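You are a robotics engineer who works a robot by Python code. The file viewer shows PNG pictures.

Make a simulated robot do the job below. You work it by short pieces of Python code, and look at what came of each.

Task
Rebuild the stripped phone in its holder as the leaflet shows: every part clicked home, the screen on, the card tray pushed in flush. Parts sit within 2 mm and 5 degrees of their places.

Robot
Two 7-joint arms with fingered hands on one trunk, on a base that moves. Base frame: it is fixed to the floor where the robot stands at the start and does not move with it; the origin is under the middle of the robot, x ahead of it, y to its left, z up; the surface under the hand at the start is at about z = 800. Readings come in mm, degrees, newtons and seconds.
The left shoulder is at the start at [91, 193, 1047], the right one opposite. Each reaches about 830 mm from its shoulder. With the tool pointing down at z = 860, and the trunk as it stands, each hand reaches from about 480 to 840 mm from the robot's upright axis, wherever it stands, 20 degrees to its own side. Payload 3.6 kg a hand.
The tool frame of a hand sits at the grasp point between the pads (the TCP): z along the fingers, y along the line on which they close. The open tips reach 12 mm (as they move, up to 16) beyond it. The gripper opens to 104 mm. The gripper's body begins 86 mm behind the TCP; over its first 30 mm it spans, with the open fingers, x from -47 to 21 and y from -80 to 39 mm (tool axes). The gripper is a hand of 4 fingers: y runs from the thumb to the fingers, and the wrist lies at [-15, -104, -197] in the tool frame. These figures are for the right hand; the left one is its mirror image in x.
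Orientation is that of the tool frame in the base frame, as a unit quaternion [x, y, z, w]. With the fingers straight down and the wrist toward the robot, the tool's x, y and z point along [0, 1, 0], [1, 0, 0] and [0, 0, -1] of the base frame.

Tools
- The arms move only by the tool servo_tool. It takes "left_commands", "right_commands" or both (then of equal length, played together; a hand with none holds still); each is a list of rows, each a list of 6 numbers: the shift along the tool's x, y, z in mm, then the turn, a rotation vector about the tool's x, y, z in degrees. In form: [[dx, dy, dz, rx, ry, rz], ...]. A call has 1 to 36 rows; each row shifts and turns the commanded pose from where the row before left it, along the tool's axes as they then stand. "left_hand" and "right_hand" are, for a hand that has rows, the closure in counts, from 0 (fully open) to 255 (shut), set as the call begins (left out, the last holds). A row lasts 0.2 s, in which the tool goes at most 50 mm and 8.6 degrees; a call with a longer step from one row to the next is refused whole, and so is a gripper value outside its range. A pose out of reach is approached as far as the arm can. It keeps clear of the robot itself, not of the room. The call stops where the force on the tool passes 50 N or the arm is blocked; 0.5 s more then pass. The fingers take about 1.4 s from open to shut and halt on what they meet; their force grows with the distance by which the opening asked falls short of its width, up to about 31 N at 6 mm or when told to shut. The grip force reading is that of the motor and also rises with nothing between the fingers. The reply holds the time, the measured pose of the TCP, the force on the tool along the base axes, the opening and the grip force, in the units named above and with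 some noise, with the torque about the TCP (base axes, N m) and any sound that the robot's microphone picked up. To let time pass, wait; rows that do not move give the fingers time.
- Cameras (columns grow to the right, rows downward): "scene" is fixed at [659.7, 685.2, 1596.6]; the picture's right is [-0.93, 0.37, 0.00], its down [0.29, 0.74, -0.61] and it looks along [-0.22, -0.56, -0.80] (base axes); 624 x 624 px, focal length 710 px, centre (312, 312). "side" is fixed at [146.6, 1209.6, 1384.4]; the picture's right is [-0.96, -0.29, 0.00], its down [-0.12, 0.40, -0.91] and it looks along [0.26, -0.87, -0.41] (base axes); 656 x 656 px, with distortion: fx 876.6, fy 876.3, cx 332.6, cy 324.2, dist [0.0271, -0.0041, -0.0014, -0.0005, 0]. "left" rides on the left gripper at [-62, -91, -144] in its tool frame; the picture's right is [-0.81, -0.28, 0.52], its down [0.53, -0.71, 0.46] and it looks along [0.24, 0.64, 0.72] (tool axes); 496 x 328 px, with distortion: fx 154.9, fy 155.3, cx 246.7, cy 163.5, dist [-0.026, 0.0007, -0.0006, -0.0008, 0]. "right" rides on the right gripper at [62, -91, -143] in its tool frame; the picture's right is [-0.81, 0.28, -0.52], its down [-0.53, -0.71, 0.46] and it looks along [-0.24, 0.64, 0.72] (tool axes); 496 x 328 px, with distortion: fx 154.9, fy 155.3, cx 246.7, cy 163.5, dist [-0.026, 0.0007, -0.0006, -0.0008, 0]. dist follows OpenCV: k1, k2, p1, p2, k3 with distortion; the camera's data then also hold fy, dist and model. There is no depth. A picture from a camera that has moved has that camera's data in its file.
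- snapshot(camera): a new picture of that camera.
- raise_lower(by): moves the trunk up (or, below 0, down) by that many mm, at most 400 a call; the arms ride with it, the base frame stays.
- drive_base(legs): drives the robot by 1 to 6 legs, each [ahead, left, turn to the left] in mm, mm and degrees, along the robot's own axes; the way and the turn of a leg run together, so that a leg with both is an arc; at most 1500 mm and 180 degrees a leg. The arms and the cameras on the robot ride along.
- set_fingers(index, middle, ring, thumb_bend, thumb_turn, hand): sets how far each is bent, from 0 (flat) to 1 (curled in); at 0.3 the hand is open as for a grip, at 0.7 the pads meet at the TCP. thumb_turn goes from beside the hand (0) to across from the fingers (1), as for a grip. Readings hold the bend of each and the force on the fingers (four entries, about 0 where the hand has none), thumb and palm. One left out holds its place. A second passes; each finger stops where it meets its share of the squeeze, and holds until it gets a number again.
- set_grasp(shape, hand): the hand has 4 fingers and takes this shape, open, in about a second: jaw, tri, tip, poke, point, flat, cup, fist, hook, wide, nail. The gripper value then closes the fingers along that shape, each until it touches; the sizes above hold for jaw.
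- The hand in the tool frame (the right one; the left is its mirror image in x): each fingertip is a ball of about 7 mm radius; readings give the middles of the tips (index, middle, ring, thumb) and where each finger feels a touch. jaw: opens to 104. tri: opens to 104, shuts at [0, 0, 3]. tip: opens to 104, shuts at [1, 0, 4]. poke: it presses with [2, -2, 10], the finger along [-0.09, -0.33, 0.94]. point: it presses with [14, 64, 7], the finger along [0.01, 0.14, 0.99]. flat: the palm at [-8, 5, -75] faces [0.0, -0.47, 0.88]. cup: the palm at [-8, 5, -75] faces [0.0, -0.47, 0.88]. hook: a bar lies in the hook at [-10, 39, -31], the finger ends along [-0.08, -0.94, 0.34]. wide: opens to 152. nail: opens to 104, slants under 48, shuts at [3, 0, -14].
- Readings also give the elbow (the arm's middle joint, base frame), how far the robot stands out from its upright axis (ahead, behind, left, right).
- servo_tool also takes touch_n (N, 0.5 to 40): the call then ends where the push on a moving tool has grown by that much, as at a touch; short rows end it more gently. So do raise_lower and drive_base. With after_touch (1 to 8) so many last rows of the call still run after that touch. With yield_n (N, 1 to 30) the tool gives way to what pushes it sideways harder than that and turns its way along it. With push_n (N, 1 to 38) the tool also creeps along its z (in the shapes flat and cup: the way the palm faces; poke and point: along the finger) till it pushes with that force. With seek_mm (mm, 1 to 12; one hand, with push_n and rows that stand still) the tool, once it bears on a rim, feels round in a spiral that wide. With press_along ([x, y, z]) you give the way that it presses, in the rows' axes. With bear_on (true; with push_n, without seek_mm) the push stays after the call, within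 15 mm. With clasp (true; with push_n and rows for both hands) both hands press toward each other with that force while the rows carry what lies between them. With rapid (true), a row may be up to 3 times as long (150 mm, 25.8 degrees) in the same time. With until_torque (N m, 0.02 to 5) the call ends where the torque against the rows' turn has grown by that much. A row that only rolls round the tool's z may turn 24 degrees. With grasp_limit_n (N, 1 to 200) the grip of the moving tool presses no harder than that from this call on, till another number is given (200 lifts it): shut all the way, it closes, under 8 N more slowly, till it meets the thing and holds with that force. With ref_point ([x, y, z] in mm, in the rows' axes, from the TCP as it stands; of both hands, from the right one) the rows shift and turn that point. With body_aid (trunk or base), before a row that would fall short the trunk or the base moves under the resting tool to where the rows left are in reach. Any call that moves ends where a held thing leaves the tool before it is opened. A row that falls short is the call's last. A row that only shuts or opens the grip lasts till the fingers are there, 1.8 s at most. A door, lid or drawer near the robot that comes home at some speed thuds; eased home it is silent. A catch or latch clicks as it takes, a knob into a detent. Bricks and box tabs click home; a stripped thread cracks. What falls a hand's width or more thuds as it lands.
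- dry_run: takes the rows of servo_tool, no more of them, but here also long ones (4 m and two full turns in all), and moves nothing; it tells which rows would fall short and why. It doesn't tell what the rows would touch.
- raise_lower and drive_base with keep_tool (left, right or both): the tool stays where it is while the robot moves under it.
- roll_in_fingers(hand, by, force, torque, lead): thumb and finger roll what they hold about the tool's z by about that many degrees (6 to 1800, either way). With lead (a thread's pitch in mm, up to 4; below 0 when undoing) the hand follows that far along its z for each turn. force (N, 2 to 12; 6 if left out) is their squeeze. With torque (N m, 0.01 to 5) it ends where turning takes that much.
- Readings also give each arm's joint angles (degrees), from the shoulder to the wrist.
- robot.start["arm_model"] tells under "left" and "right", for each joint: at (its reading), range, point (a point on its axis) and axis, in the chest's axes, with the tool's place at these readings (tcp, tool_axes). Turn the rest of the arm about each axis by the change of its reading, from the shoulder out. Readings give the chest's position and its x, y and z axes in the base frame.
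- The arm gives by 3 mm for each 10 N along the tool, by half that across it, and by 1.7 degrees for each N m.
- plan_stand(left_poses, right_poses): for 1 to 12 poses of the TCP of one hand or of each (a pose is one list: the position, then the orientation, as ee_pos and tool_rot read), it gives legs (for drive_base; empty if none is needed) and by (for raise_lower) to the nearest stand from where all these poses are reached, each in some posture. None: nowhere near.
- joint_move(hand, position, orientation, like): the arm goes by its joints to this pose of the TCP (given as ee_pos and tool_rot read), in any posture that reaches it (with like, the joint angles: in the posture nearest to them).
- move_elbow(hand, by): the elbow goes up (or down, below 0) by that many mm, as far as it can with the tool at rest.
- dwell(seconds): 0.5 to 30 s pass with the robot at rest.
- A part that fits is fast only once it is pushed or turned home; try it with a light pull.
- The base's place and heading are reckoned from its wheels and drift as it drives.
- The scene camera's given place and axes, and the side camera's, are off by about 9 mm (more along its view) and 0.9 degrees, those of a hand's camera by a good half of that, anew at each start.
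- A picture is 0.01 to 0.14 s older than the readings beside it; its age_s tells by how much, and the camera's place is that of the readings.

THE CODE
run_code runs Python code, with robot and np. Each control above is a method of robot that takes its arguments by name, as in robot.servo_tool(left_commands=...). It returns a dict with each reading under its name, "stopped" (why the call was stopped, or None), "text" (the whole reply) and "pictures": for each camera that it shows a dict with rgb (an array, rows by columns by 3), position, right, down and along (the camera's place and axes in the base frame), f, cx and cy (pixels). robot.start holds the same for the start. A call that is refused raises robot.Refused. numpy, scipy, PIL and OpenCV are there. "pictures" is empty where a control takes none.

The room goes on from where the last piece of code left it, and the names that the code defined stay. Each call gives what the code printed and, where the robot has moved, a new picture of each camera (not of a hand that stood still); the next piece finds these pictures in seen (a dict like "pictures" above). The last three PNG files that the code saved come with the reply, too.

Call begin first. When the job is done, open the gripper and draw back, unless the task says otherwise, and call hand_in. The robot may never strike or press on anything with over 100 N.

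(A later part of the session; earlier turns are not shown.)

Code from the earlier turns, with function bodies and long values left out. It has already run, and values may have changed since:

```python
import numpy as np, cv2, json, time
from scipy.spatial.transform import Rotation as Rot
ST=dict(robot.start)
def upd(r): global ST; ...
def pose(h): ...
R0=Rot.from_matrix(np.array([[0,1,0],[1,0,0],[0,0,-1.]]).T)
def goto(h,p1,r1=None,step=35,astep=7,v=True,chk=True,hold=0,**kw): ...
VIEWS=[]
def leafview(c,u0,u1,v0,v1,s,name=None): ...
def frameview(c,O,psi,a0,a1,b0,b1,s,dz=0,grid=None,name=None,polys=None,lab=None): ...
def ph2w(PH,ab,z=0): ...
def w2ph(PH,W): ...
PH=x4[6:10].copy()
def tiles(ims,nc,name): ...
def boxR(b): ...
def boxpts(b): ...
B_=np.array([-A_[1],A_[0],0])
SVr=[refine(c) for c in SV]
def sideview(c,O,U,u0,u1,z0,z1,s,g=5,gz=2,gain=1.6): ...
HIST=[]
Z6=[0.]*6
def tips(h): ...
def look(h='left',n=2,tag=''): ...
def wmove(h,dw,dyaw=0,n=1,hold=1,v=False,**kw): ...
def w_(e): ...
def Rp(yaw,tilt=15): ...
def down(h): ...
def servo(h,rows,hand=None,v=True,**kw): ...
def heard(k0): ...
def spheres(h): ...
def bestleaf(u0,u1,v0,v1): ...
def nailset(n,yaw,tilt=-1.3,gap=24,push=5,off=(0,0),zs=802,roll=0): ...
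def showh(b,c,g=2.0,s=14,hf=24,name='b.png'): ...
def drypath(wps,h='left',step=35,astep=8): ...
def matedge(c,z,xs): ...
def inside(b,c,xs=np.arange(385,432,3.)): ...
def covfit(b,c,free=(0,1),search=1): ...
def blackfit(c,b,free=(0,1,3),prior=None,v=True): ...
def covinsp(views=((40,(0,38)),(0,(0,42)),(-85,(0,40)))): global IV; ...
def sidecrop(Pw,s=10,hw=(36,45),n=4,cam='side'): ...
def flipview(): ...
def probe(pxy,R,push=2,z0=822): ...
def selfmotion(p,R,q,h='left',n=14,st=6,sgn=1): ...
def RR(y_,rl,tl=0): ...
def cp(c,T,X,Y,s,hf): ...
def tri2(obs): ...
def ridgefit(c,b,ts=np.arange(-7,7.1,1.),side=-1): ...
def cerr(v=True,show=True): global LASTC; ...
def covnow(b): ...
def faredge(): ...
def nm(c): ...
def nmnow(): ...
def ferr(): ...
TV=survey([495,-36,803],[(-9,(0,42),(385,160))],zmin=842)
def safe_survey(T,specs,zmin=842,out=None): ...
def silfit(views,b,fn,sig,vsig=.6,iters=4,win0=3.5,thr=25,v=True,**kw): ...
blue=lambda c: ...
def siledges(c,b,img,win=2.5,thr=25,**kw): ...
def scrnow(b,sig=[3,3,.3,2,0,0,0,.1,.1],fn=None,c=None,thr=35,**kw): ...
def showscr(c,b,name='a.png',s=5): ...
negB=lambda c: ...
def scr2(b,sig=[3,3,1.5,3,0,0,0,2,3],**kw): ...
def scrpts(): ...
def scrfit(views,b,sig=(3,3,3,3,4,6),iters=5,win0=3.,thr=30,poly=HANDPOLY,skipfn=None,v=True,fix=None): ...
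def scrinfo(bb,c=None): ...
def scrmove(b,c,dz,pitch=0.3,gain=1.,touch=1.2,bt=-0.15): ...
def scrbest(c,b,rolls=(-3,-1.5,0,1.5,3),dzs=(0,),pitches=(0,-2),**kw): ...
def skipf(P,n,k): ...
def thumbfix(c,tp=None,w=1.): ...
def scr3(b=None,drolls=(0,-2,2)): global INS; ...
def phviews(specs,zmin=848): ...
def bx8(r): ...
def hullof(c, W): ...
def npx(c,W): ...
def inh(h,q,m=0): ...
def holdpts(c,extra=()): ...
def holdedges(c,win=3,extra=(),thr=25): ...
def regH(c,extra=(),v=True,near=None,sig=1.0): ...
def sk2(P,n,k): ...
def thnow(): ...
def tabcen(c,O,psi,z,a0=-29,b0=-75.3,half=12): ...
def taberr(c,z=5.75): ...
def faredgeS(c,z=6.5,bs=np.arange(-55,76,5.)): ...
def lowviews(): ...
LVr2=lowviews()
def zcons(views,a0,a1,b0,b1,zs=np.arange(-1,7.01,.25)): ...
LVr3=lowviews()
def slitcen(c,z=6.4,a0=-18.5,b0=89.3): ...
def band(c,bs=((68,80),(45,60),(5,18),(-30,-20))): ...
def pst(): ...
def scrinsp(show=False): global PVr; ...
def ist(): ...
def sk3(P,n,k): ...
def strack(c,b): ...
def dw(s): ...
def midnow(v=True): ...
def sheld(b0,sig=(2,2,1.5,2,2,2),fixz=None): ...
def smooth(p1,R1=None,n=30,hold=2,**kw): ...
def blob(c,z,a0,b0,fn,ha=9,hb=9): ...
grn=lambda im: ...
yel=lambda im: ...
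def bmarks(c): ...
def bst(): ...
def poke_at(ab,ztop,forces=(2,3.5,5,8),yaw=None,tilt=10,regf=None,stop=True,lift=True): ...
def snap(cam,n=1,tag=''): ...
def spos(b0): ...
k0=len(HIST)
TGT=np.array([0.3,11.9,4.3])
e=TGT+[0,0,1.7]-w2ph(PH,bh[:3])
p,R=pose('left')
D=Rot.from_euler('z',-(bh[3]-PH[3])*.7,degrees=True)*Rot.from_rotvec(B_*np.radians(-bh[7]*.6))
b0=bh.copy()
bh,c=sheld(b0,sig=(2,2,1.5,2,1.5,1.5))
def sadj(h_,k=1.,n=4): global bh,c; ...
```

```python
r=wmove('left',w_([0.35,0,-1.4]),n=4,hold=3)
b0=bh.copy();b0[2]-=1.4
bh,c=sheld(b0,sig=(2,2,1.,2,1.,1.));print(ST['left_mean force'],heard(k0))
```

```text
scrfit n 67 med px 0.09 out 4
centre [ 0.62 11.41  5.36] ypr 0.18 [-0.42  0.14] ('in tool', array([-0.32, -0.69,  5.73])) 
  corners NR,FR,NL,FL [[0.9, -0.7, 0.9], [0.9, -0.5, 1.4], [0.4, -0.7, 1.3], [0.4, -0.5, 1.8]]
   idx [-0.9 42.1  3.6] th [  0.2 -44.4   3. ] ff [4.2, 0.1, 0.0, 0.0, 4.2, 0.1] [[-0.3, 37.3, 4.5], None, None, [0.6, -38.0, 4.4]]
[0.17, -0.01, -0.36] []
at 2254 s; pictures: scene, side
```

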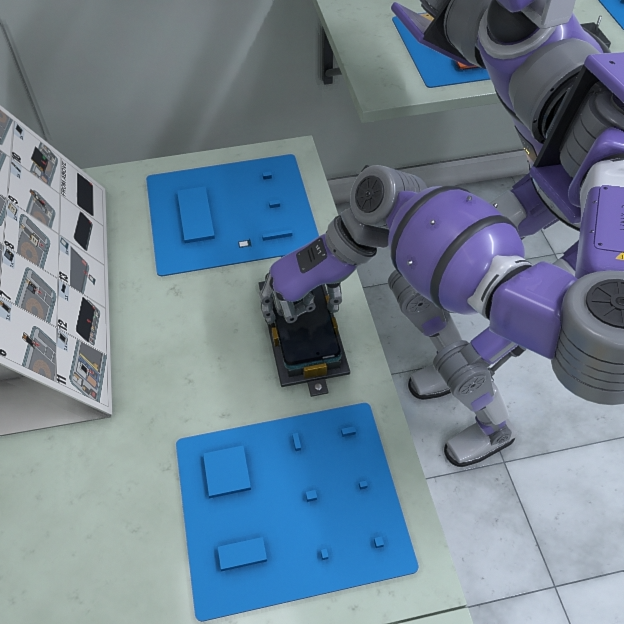

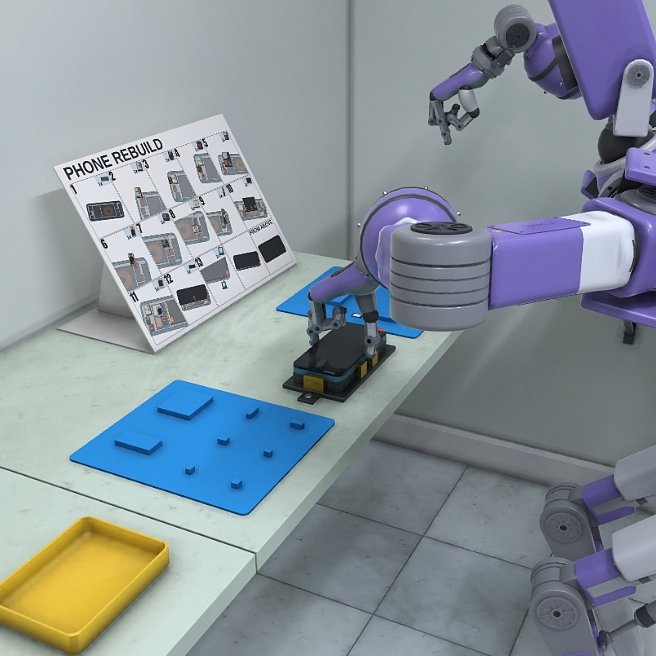

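```python
r=wmove('left',w_([-0.15,0.35,-1.0]),n=3,hold=3)
b0=bh.copy();b0[2]-=1.
bh,c=sheld(b0,sig=(2,2,1.,2,1.,1.));print(ST['left_mean force'],heard(k0))
```

```text
scrfit n 70 med px 0.1 out 3
centre [ 0.33 12.18  4.57] ypr 0.21 [-0.18  0.16] ('in tool', array([-0.46, -0.41,  5.71])) 
  corners NR,FR,NL,FL [[0.6, 0.0, 0.2], [0.6, 0.3, 0.5], [0.0, 0.0, 0.7], [0.0, 0.3, 0.9]]
   idx [-0.9 42.1  3.6] th [  0.2 -44.4   3. ] ff [4.5, 0.0, 0.0, 0.0, 4.0, 0.0] [[0.4, 38.2, 4.2], None, None, [0.2, -37.9, 3.6]]
[0.38, -0.76, 1.05] []
at 2255 s; pictures: scene, side
```

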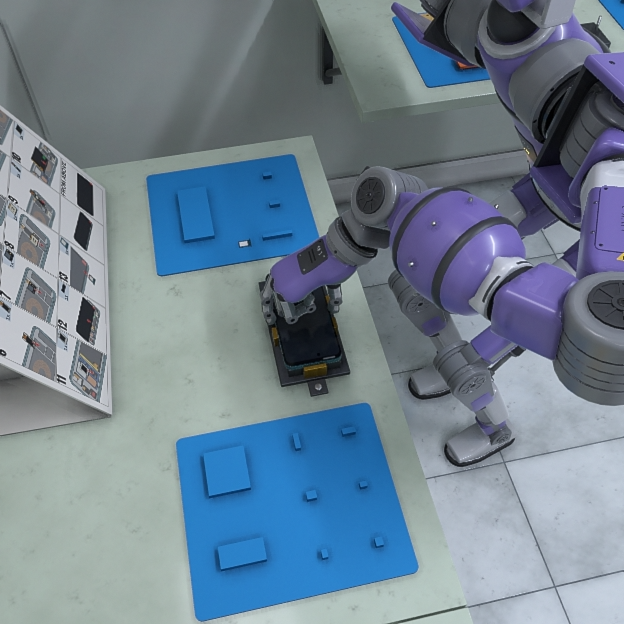

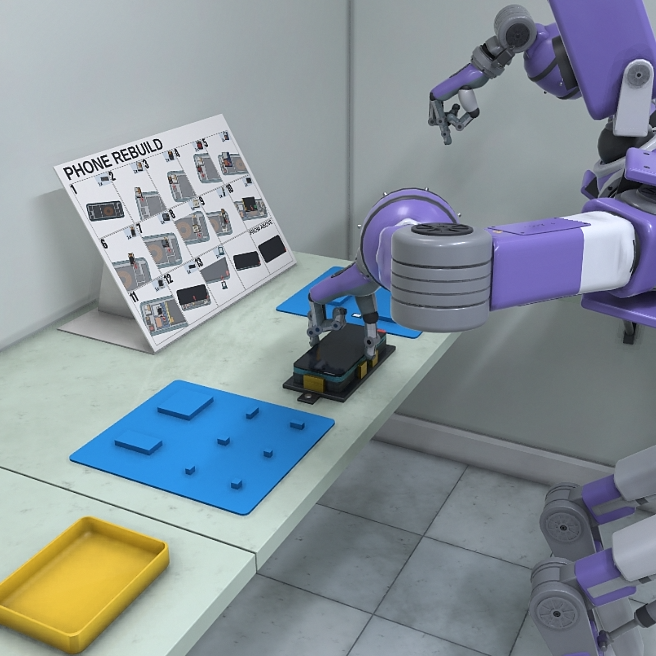

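```python
r=servo('left',[Z6]*5,hand=40,v=False);print(tips('left'),r['left_mean force'])
bh,c=sheld(bh,sig=(2,2,1.,2,1.,1.))
```

```text
idx [-0.2 50.3  3.8] th [  0.  -51.8   2.6] ff [0.1, 0.0, 0.1, 0.0, 0.0, 0.0] [0.19, -0.27, 0.05]
scrfit n 80 med px 0.08 out 1
centre [ 0.58 12.51  3.86] ypr 0.19 [-0.25  0.3 ] ('in tool', array([-0.14, -0.19,  6.34])) 
  corners NR,FR,NL,FL [[0.8, 0.4, -0.7], [0.8, 0.6, -0.4], [0.3, 0.4, 0.1], [0.3, 0.6, 0.4]]
   idx [-0.2 50.3  3.8] th [  0.  -51.8   2.6] ff [0.1, 0.0, 0.1, 0.0, 0.0, 0.0] None
at 2257 s; pictures: scene, left, side
```

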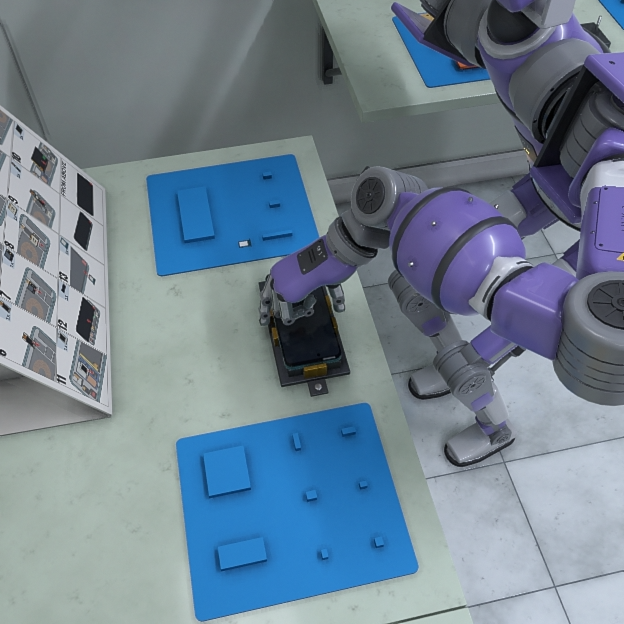

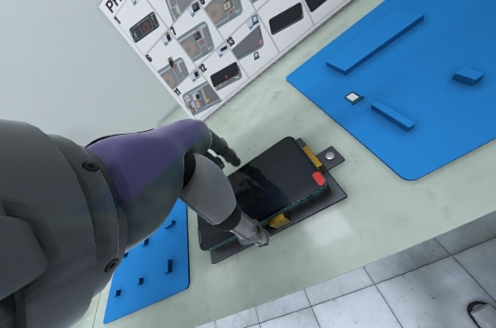

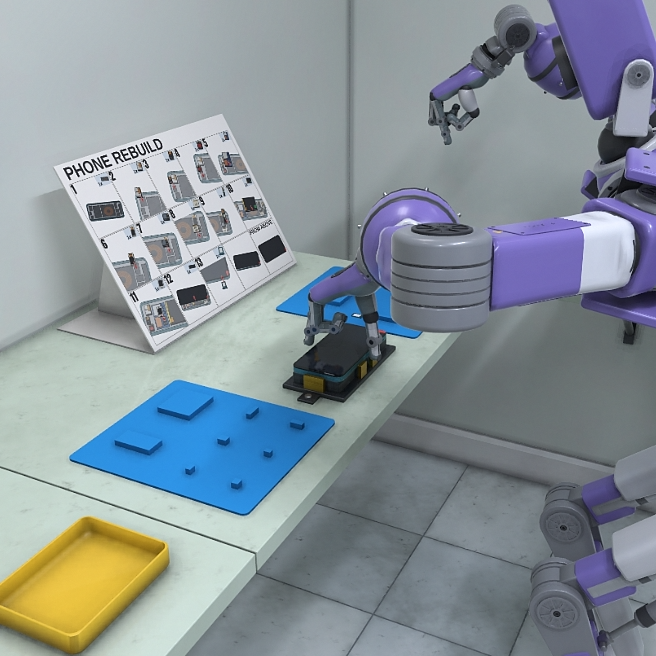

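```python
r=wmove('left',np.array([0,0,12.]),n=4,hold=0);r=wmove('left',np.array([0,0,35.]),n=3,hold=1)
r=servo('left',[Z6],hand=230,v=False)
bSc=scrinsp(True);print(heard(k0))
```

```text
scrfit n 820 med px 0.23 out 200
centre [ 0.14 12.27  4.31] ypr 0.15 [0.05 0.03]  
  corners NR,FR,NL,FL [[0.4, 0.2, 0.3], [0.4, 0.4, 0.2], [-0.1, 0.2, 0.4], [-0.1, 0.4, 0.3]]
[]
at 2272 s; pictures: scene, left, side, a.png
```

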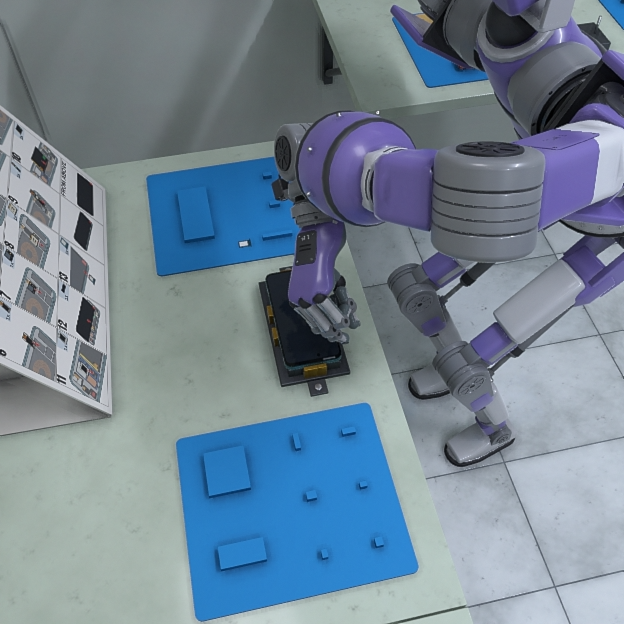

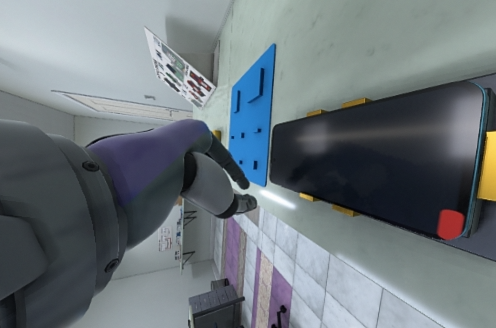

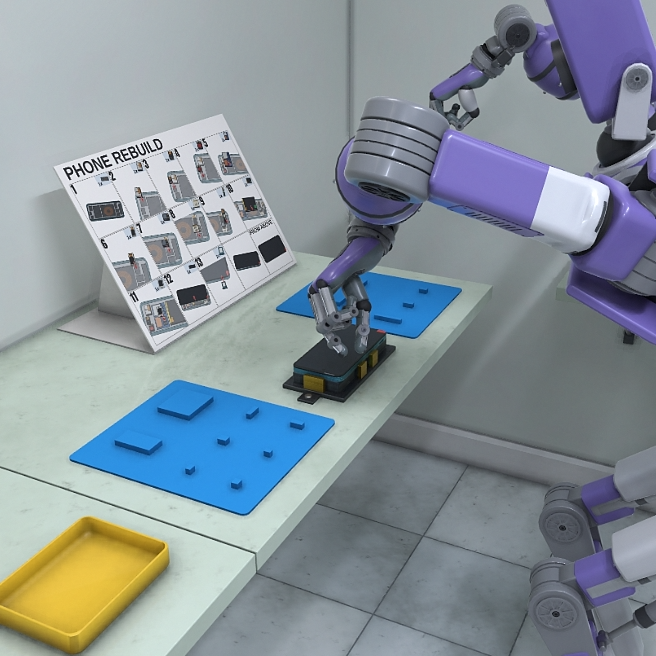

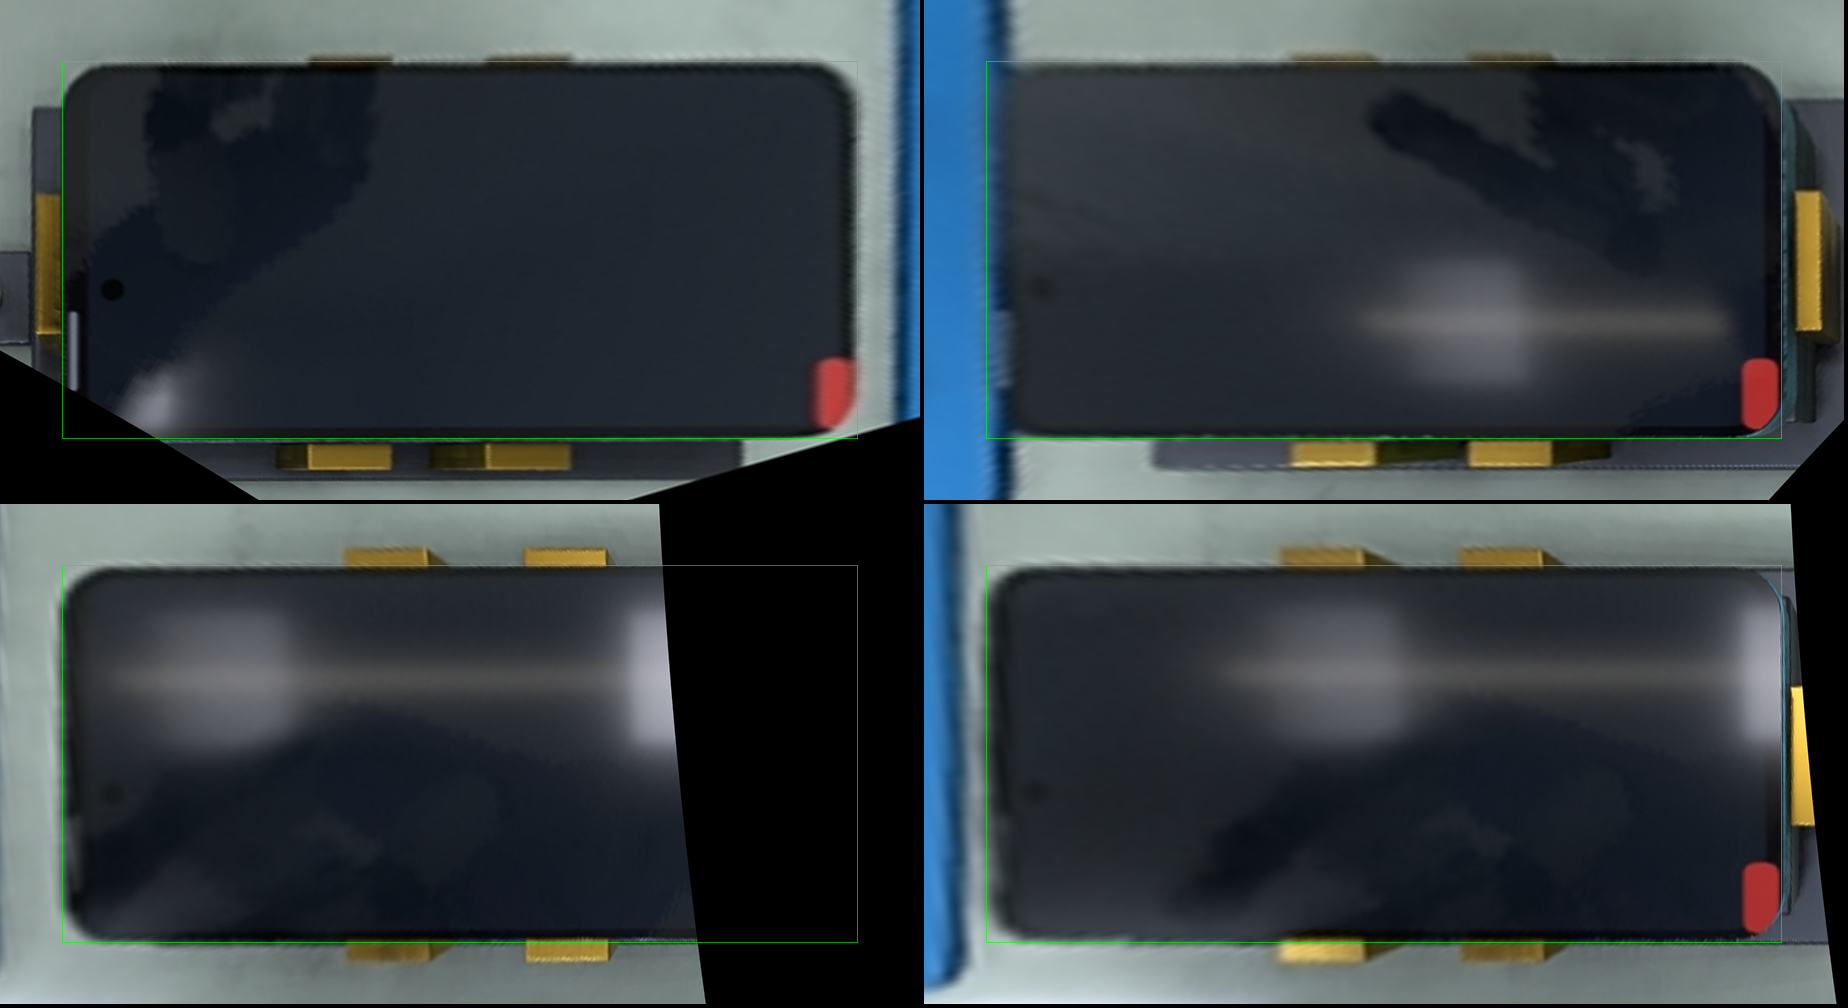

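```python
p,R=pose('left');print(p,w2ph(PH,p))
goto('left',p+[0,0,35],R,v=False)
goto('left',ph2w(PH,[0,14],60),Rp(PH[3],8),v=False)
r=upd(robot.set_grasp(shape='poke',hand='left'));print(tips('left'))
k0=len(HIST)
c=poke_at((0,14),6.0,forces=(1.5,2.2,3,4,5),tilt=8,regf=lambda c:regH(c,[boxpts(bSc)],v=False),lift=False)
```

```text
[434.7 211.7 874.3] [-45.31  77.34  48.63]
idx [-1.4  4.   4. ] th [-10.4   0.3 -38.9] ff [0.1, 0.1, 0.0, 0.0, 0.0, 0.0]
hover [ 0.52 14.19 15.73]
t=2281.0 pos=[471.7, 143.1, 843.2] F=[-0.4, -0.3, 1.2] w=0.0 gf=0.1 STOP: stopped in row 7 (left hand): the force on the tool changed by as much as was asked; the commanded pose now li | left_touch: [[-5.0, 3.0, 10.6], None, None, None]
  push 1.5 [-0.65, 0.0, 1.36] None
  push 2.2 [0.46, 0.0, 2.39] None
t=2285.1 pos=[471.6, 143.0, 842.5] F=[-1.2, 0.6, 3.9] w=0.0 gf=0.2 meanF=[-0.38, -0.06, 3.05] | left_touch: [[-5.3, 1.2, 9.8], None, None, None] | heard: snap
  push 3 [-0.38, -0.06, 3.05] snap
  tip [ 1.36 13.36 14.42]
HEARD [(2285.1, 'snap')]
at 2285 s; pictures: scene, left, side
```

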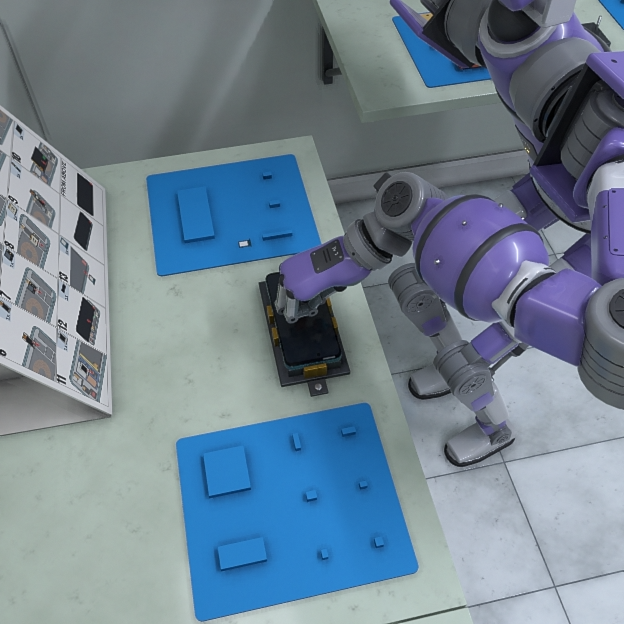

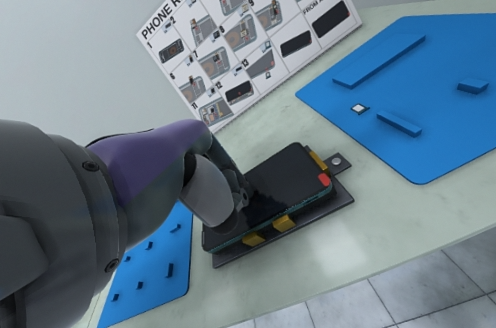

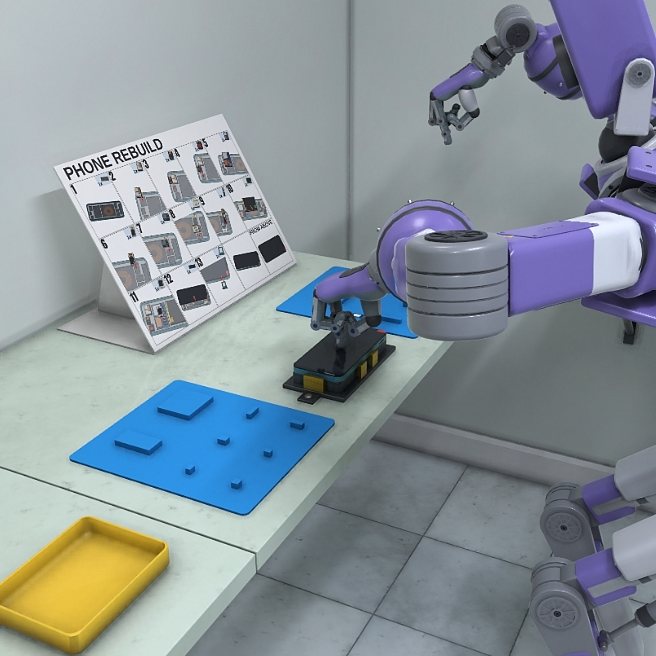

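```python
for f in (4.5,6):
    r=servo('left',[Z6]*5,push_n=f,press_along=down('left'),v=False);print(f,r['left_mean force'],r.get('heard'))
r=wmove('left',np.array([0,0,4.]),n=10,hold=2);print(r['left_mean force'])
r=wmove('left',np.array([0,0,12.]),n=3,hold=2)
dw(4);print(heard(k0))
c=regH(look('left',4),[boxpts(bSc)],v=False);bb,e=strack(c,bSc)
```

```text
4.5 [-1.85, 0.21, 5.01] None
6 [-1.56, -0.42, 5.73] None
[0.01, -0.34, 0.26]
[(2285.1, 'snap')]
     R [ 1.01 -0.05 -0.42] L [ 0.57 -0.06  0.33]
at 2295 s; pictures: scene, left, side
```

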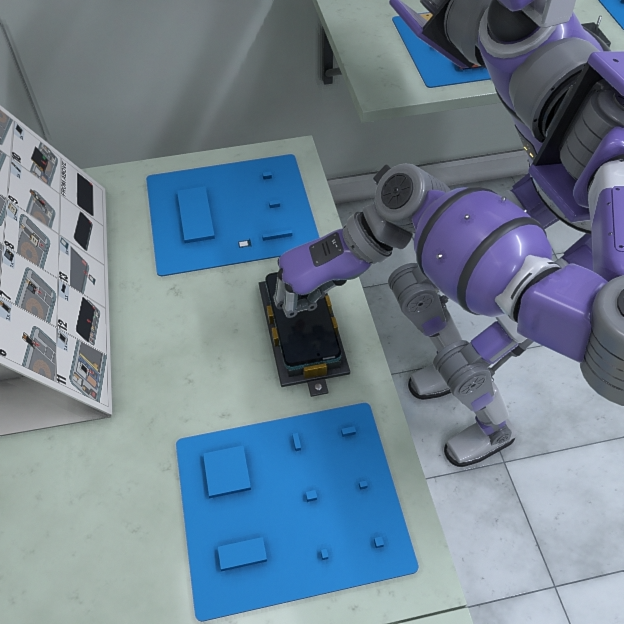

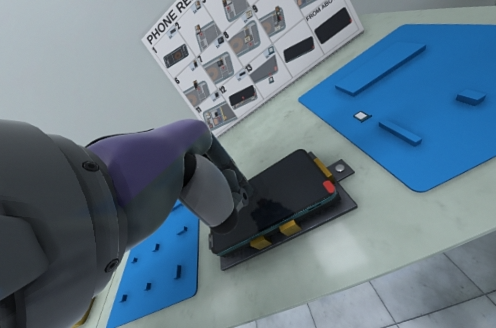

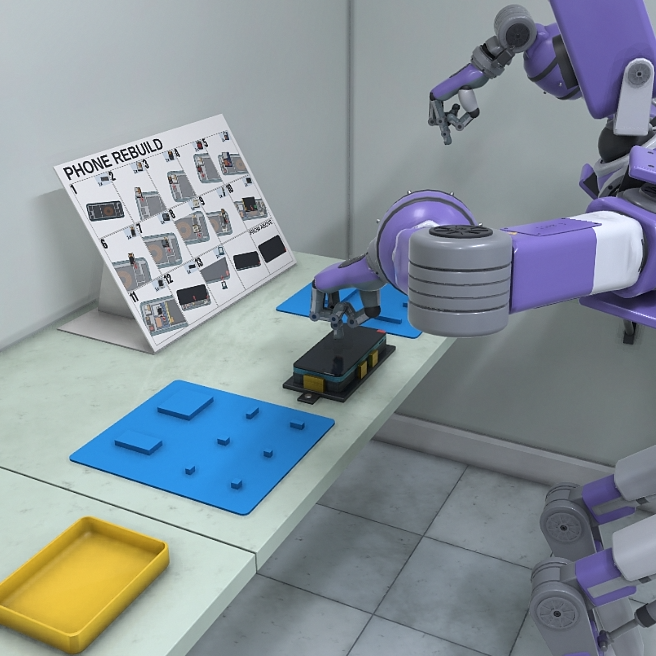

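```python
r=wmove('left',np.array([0,0,25.]),n=2,hold=1)
bSc=scrinsp(False);print(heard(k0))
```

```text
scrfit n 787 med px 0.24 out 182
centre [ 0.26 11.99  4.42] ypr 0.11 [0.12 0.09]  
  corners NR,FR,NL,FL [[0.4, -0.1, 0.4], [0.4, 0.1, 0.2], [0.1, -0.1, 0.6], [0.1, 0.1, 0.5]]
[(2285.1, 'snap')]
at 2307 s; pictures: scene, left, side
```

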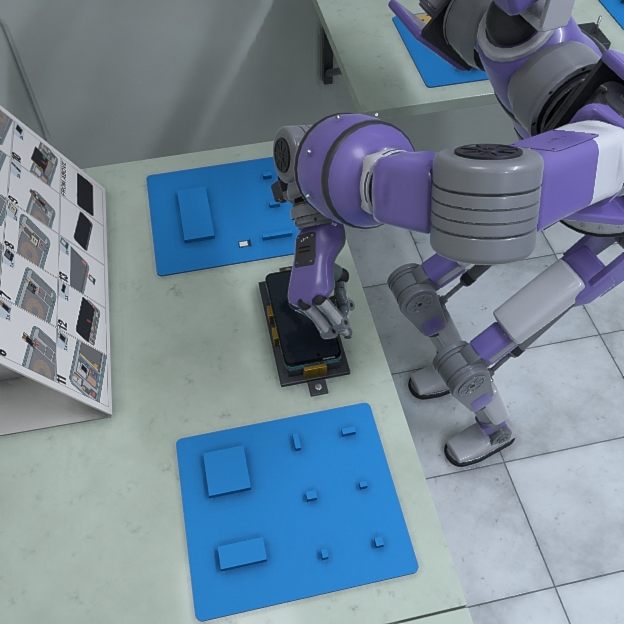

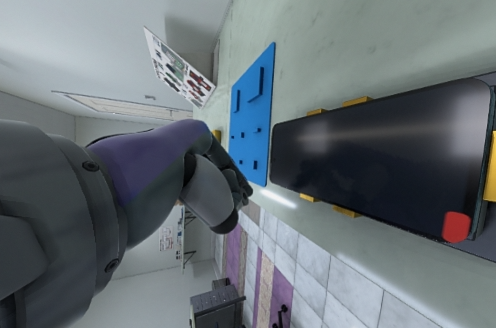

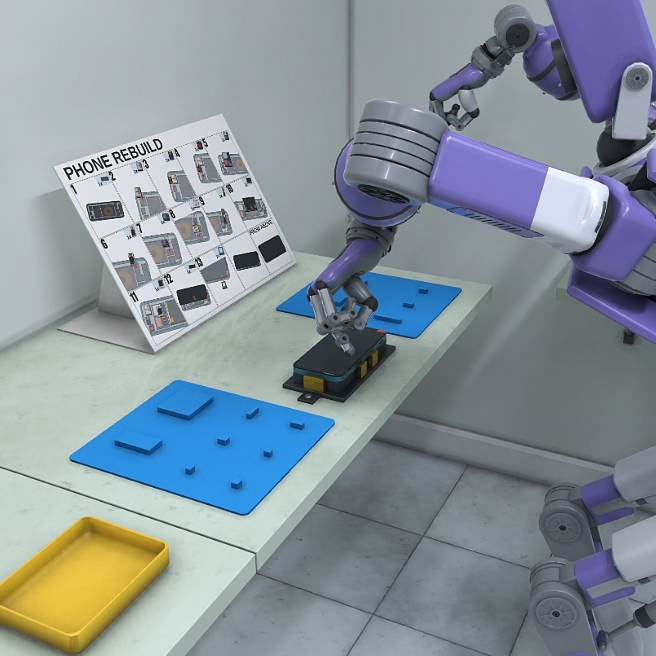

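```python
import os,glob
print(sorted([(os.path.getmtime(f)//1,f) for f in glob.glob('*.png')]))
g=globals()
print([k for k,v in g.items() if isinstance(v,list) and len(v) and isinstance(v[0],dict) and 'position' in v[0]])
print([k for k,v in g.items() if callable(v) and getattr(v,'__module__',None) in (None,'__main__',pose.__module__)])
```

```text
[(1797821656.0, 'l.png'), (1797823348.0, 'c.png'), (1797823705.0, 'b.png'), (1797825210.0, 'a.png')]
['VIEWS', 'cs', 'LC', 'CAL', '_', 'MV', 'CR_', 'SV', 'SVr', 'CALr', 'MVr', 'IV', 'prev', 'MV2', 'vs', 'vv', 'IVmain', 'IVvib', 'IVgrey', 'SV8', 'SV8r', 'RV', 'UV', 'UA', 'UAr', 'UAf', 'REFV', 'IVusb', 'FV', 'FVr', 'ALLV', 'BV', 'BVr', 'IVbatt', 'LCV', 'CV', 'CVr', 'EV', 'OV', 'OVr', 'DV', 'DVr', 'EVr', 'TV', 'SC', 'allS', 'SVs', 'PV', 'old', 'oldS', 'PVr', 'LVs', 'LVr', 'LVr2', 'VB', 'VF', 'LVr3', 'BVr2']
['crop', 'camK', 'proj', 'ray', 'onz', 'tri', 'warp', 'ortho', 'upd', 'pose', 'Rz', 'Rd', 'mkrows', 'dry', 'brief', 'servo', 'goto', 'snap', 'rotm', 'fk', 'leafpt', 'camat', 'viewres', 'planview', 'ik', 'leafview', 'viewpose', 'lowest', 'viewpix', 'safeview', 'frameview', 'corr', 'ph2w', 'w2ph', 'rays', 'gray', 'samp', 'template', 'coarse', 'edges', 'fitall', 'jac', 'withdq', 'res2', 'camin', 'fromtcp', 'res3', 'mix', 'res4', 'fitview', 'cal', 'look', 'tiles', 'boxR', 'boxpts', 'chan', 'siledges', 'silres', 'fitboxes', 'drawbox', 'resr', 'rpoly', 'profile', 'refine', 'sideview', 'maketex', 'tipmid', 'settle', 'render', 'handmask', 'spheres', 'locate', 'hover', 'tips', 'rel', 'unrel', 'pocket', 'toolfor', 'visible', 'modelpts', 'shifted', 'reg', 'wmove', 'fine', 'held', 'w_', 'inspect', 'Rp', 'tipw', 'aim', 'ptop', 'turn_about', 'down', 'state', 'setclose', 'hvfor', 'approach', 'center', 'grab', 'intool', 'alongray', 'herr',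 'carry', 'steer', 'touchdown', 'release', 'heard', 'topoke', 'press', 'slide', 'claw', 'more', 'inhand', 'confirm', 'withD', 'o2w', 'partview', 'camgap', '_hm', 'hypo', 'topedges', 'topfit', 'toD', 'locD', 'hypoD', 'goldc', 'errsim', 'survey', 'withG', 'cent', 'render1', 'rawbox', 'subbox', 'flat', 'setusb', 'edgeoff', 'featpts', 'P2W', 'profs', 'findedges', 'hitz', 'addfeat', 'reg2', 'orc', 'errusb', 'reg1', 'st2', 'nm', 'withN', 'battfit', 'bfit6', 'toolto', 'fromtool', 'totool', 'fitin', 'berr', 'bsteer', 'bestleaf', 'pathclear', 'nailset', 'showh', 'drypath', 'matedge', 'inside', 'covfit', 'blackfit', 'cerr', 'covinsp', 'sidecrop', 'flipview', 'probe', 'selfmotion', 'RR', 'cp', 'tri2', 'ridgefit', 'covnow', 'faredge', 'fn', 'nmnow', 'ferr', 'safe_survey', 'silfit', 'blue', '_sil0', 'scrnow', 'showscr', 'negB', 'scr2', 'scrpts', 'scrfit', 'scrinfo', 'scr3', 'scrmove', 'scrbest', 'skipf', 'thumbfix', 'phviews', 'bx8', 'hullof', 'npx', 'inh', 'holdpts', 'holdedges', 'res', 'regH', 'sk2', 'thnow', 'tabcen', 'taberr', 'faredgeS', 'scrinsp', 'lowviews', 'pst', 'zcons', 'slitcen', 'band', '_ti', 'ist', 'sk3', 'strack', 'dw', 'midnow', 'sheld', 'smooth', 'blob', 'grn', 'yel', 'bmarks', 'bst', 'poke_at', '_snap0', 'spos', 'sadj']
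at 2307 s; pictures: none, as the robot has not moved
```

```python
TT=np.array([495,-36,802.])
tiles([frameview(c,TT,-8,-18,18,-15,15,18,dz=1.5,grid=5,lab=str(i)+str((c['position']-TT).round())) for i,c in enumerate(TV)],3,'a.png')
tiles([sideview(c,ph2w(PH,[-38,0]),B_,-66,-18,-12,10,18) for c in (SVr[1],SVr[0],LVr3[0],LVr2[0])],2,'b.png')
print([w2ph(PH,c['position']).round() for c in (SVr[1],SVr[0],LVr3[0],LVr2[0])])
```

```text
[array([-109.,  -22.,   45.]), array([-75.,  -4.,  64.]), array([-108.,  -50.,   43.]), array([-106.,  -49.,   44.])]
at 2307 s; pictures: a.png, b.png
```

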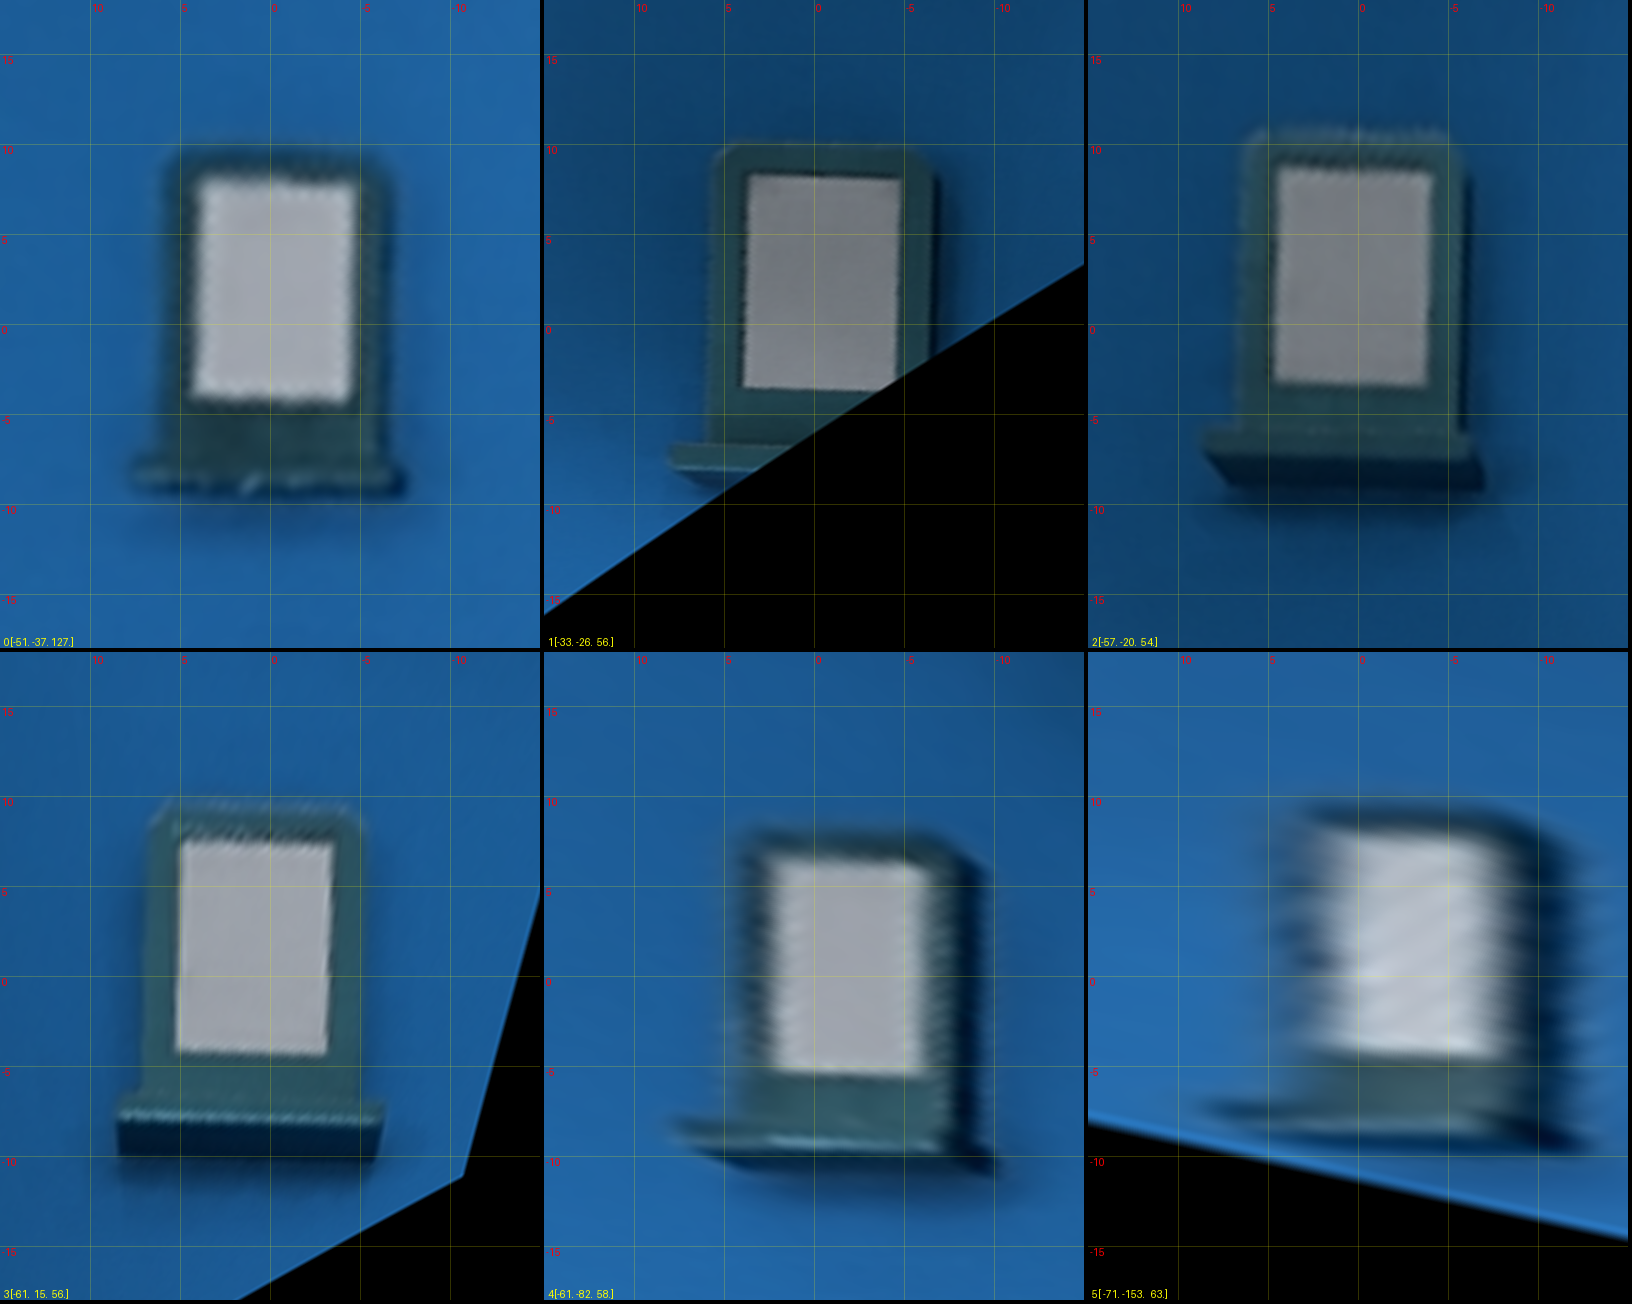

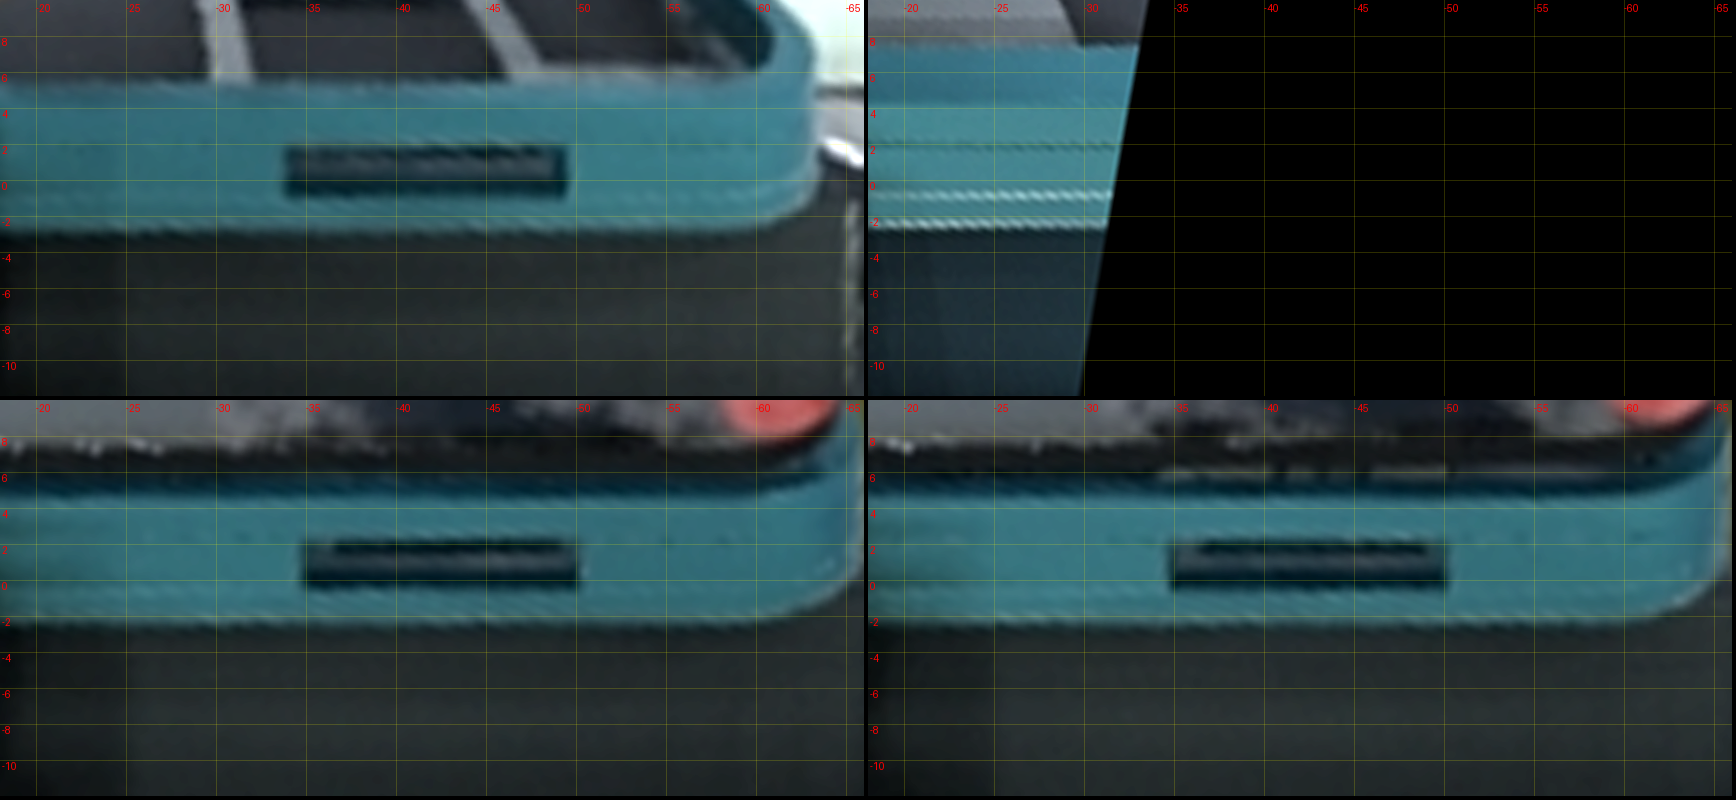

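```python
ims=[]
for (u0,u1) in ((84,172),(168,256),(252,338),(334,420)):
    bl=bestleaf(u0,u1,205,297);print(bl)
    i=bl[0][1] if bl else 1
    ims.append(leafview(VIEWS[i],u0,u1,205,297,9))
tiles(ims,2,'l.png')
```

```text
[(np.float64(3588.404767635114), 9)]
[]
[]
[]
at 2307 s; pictures: l.png
```

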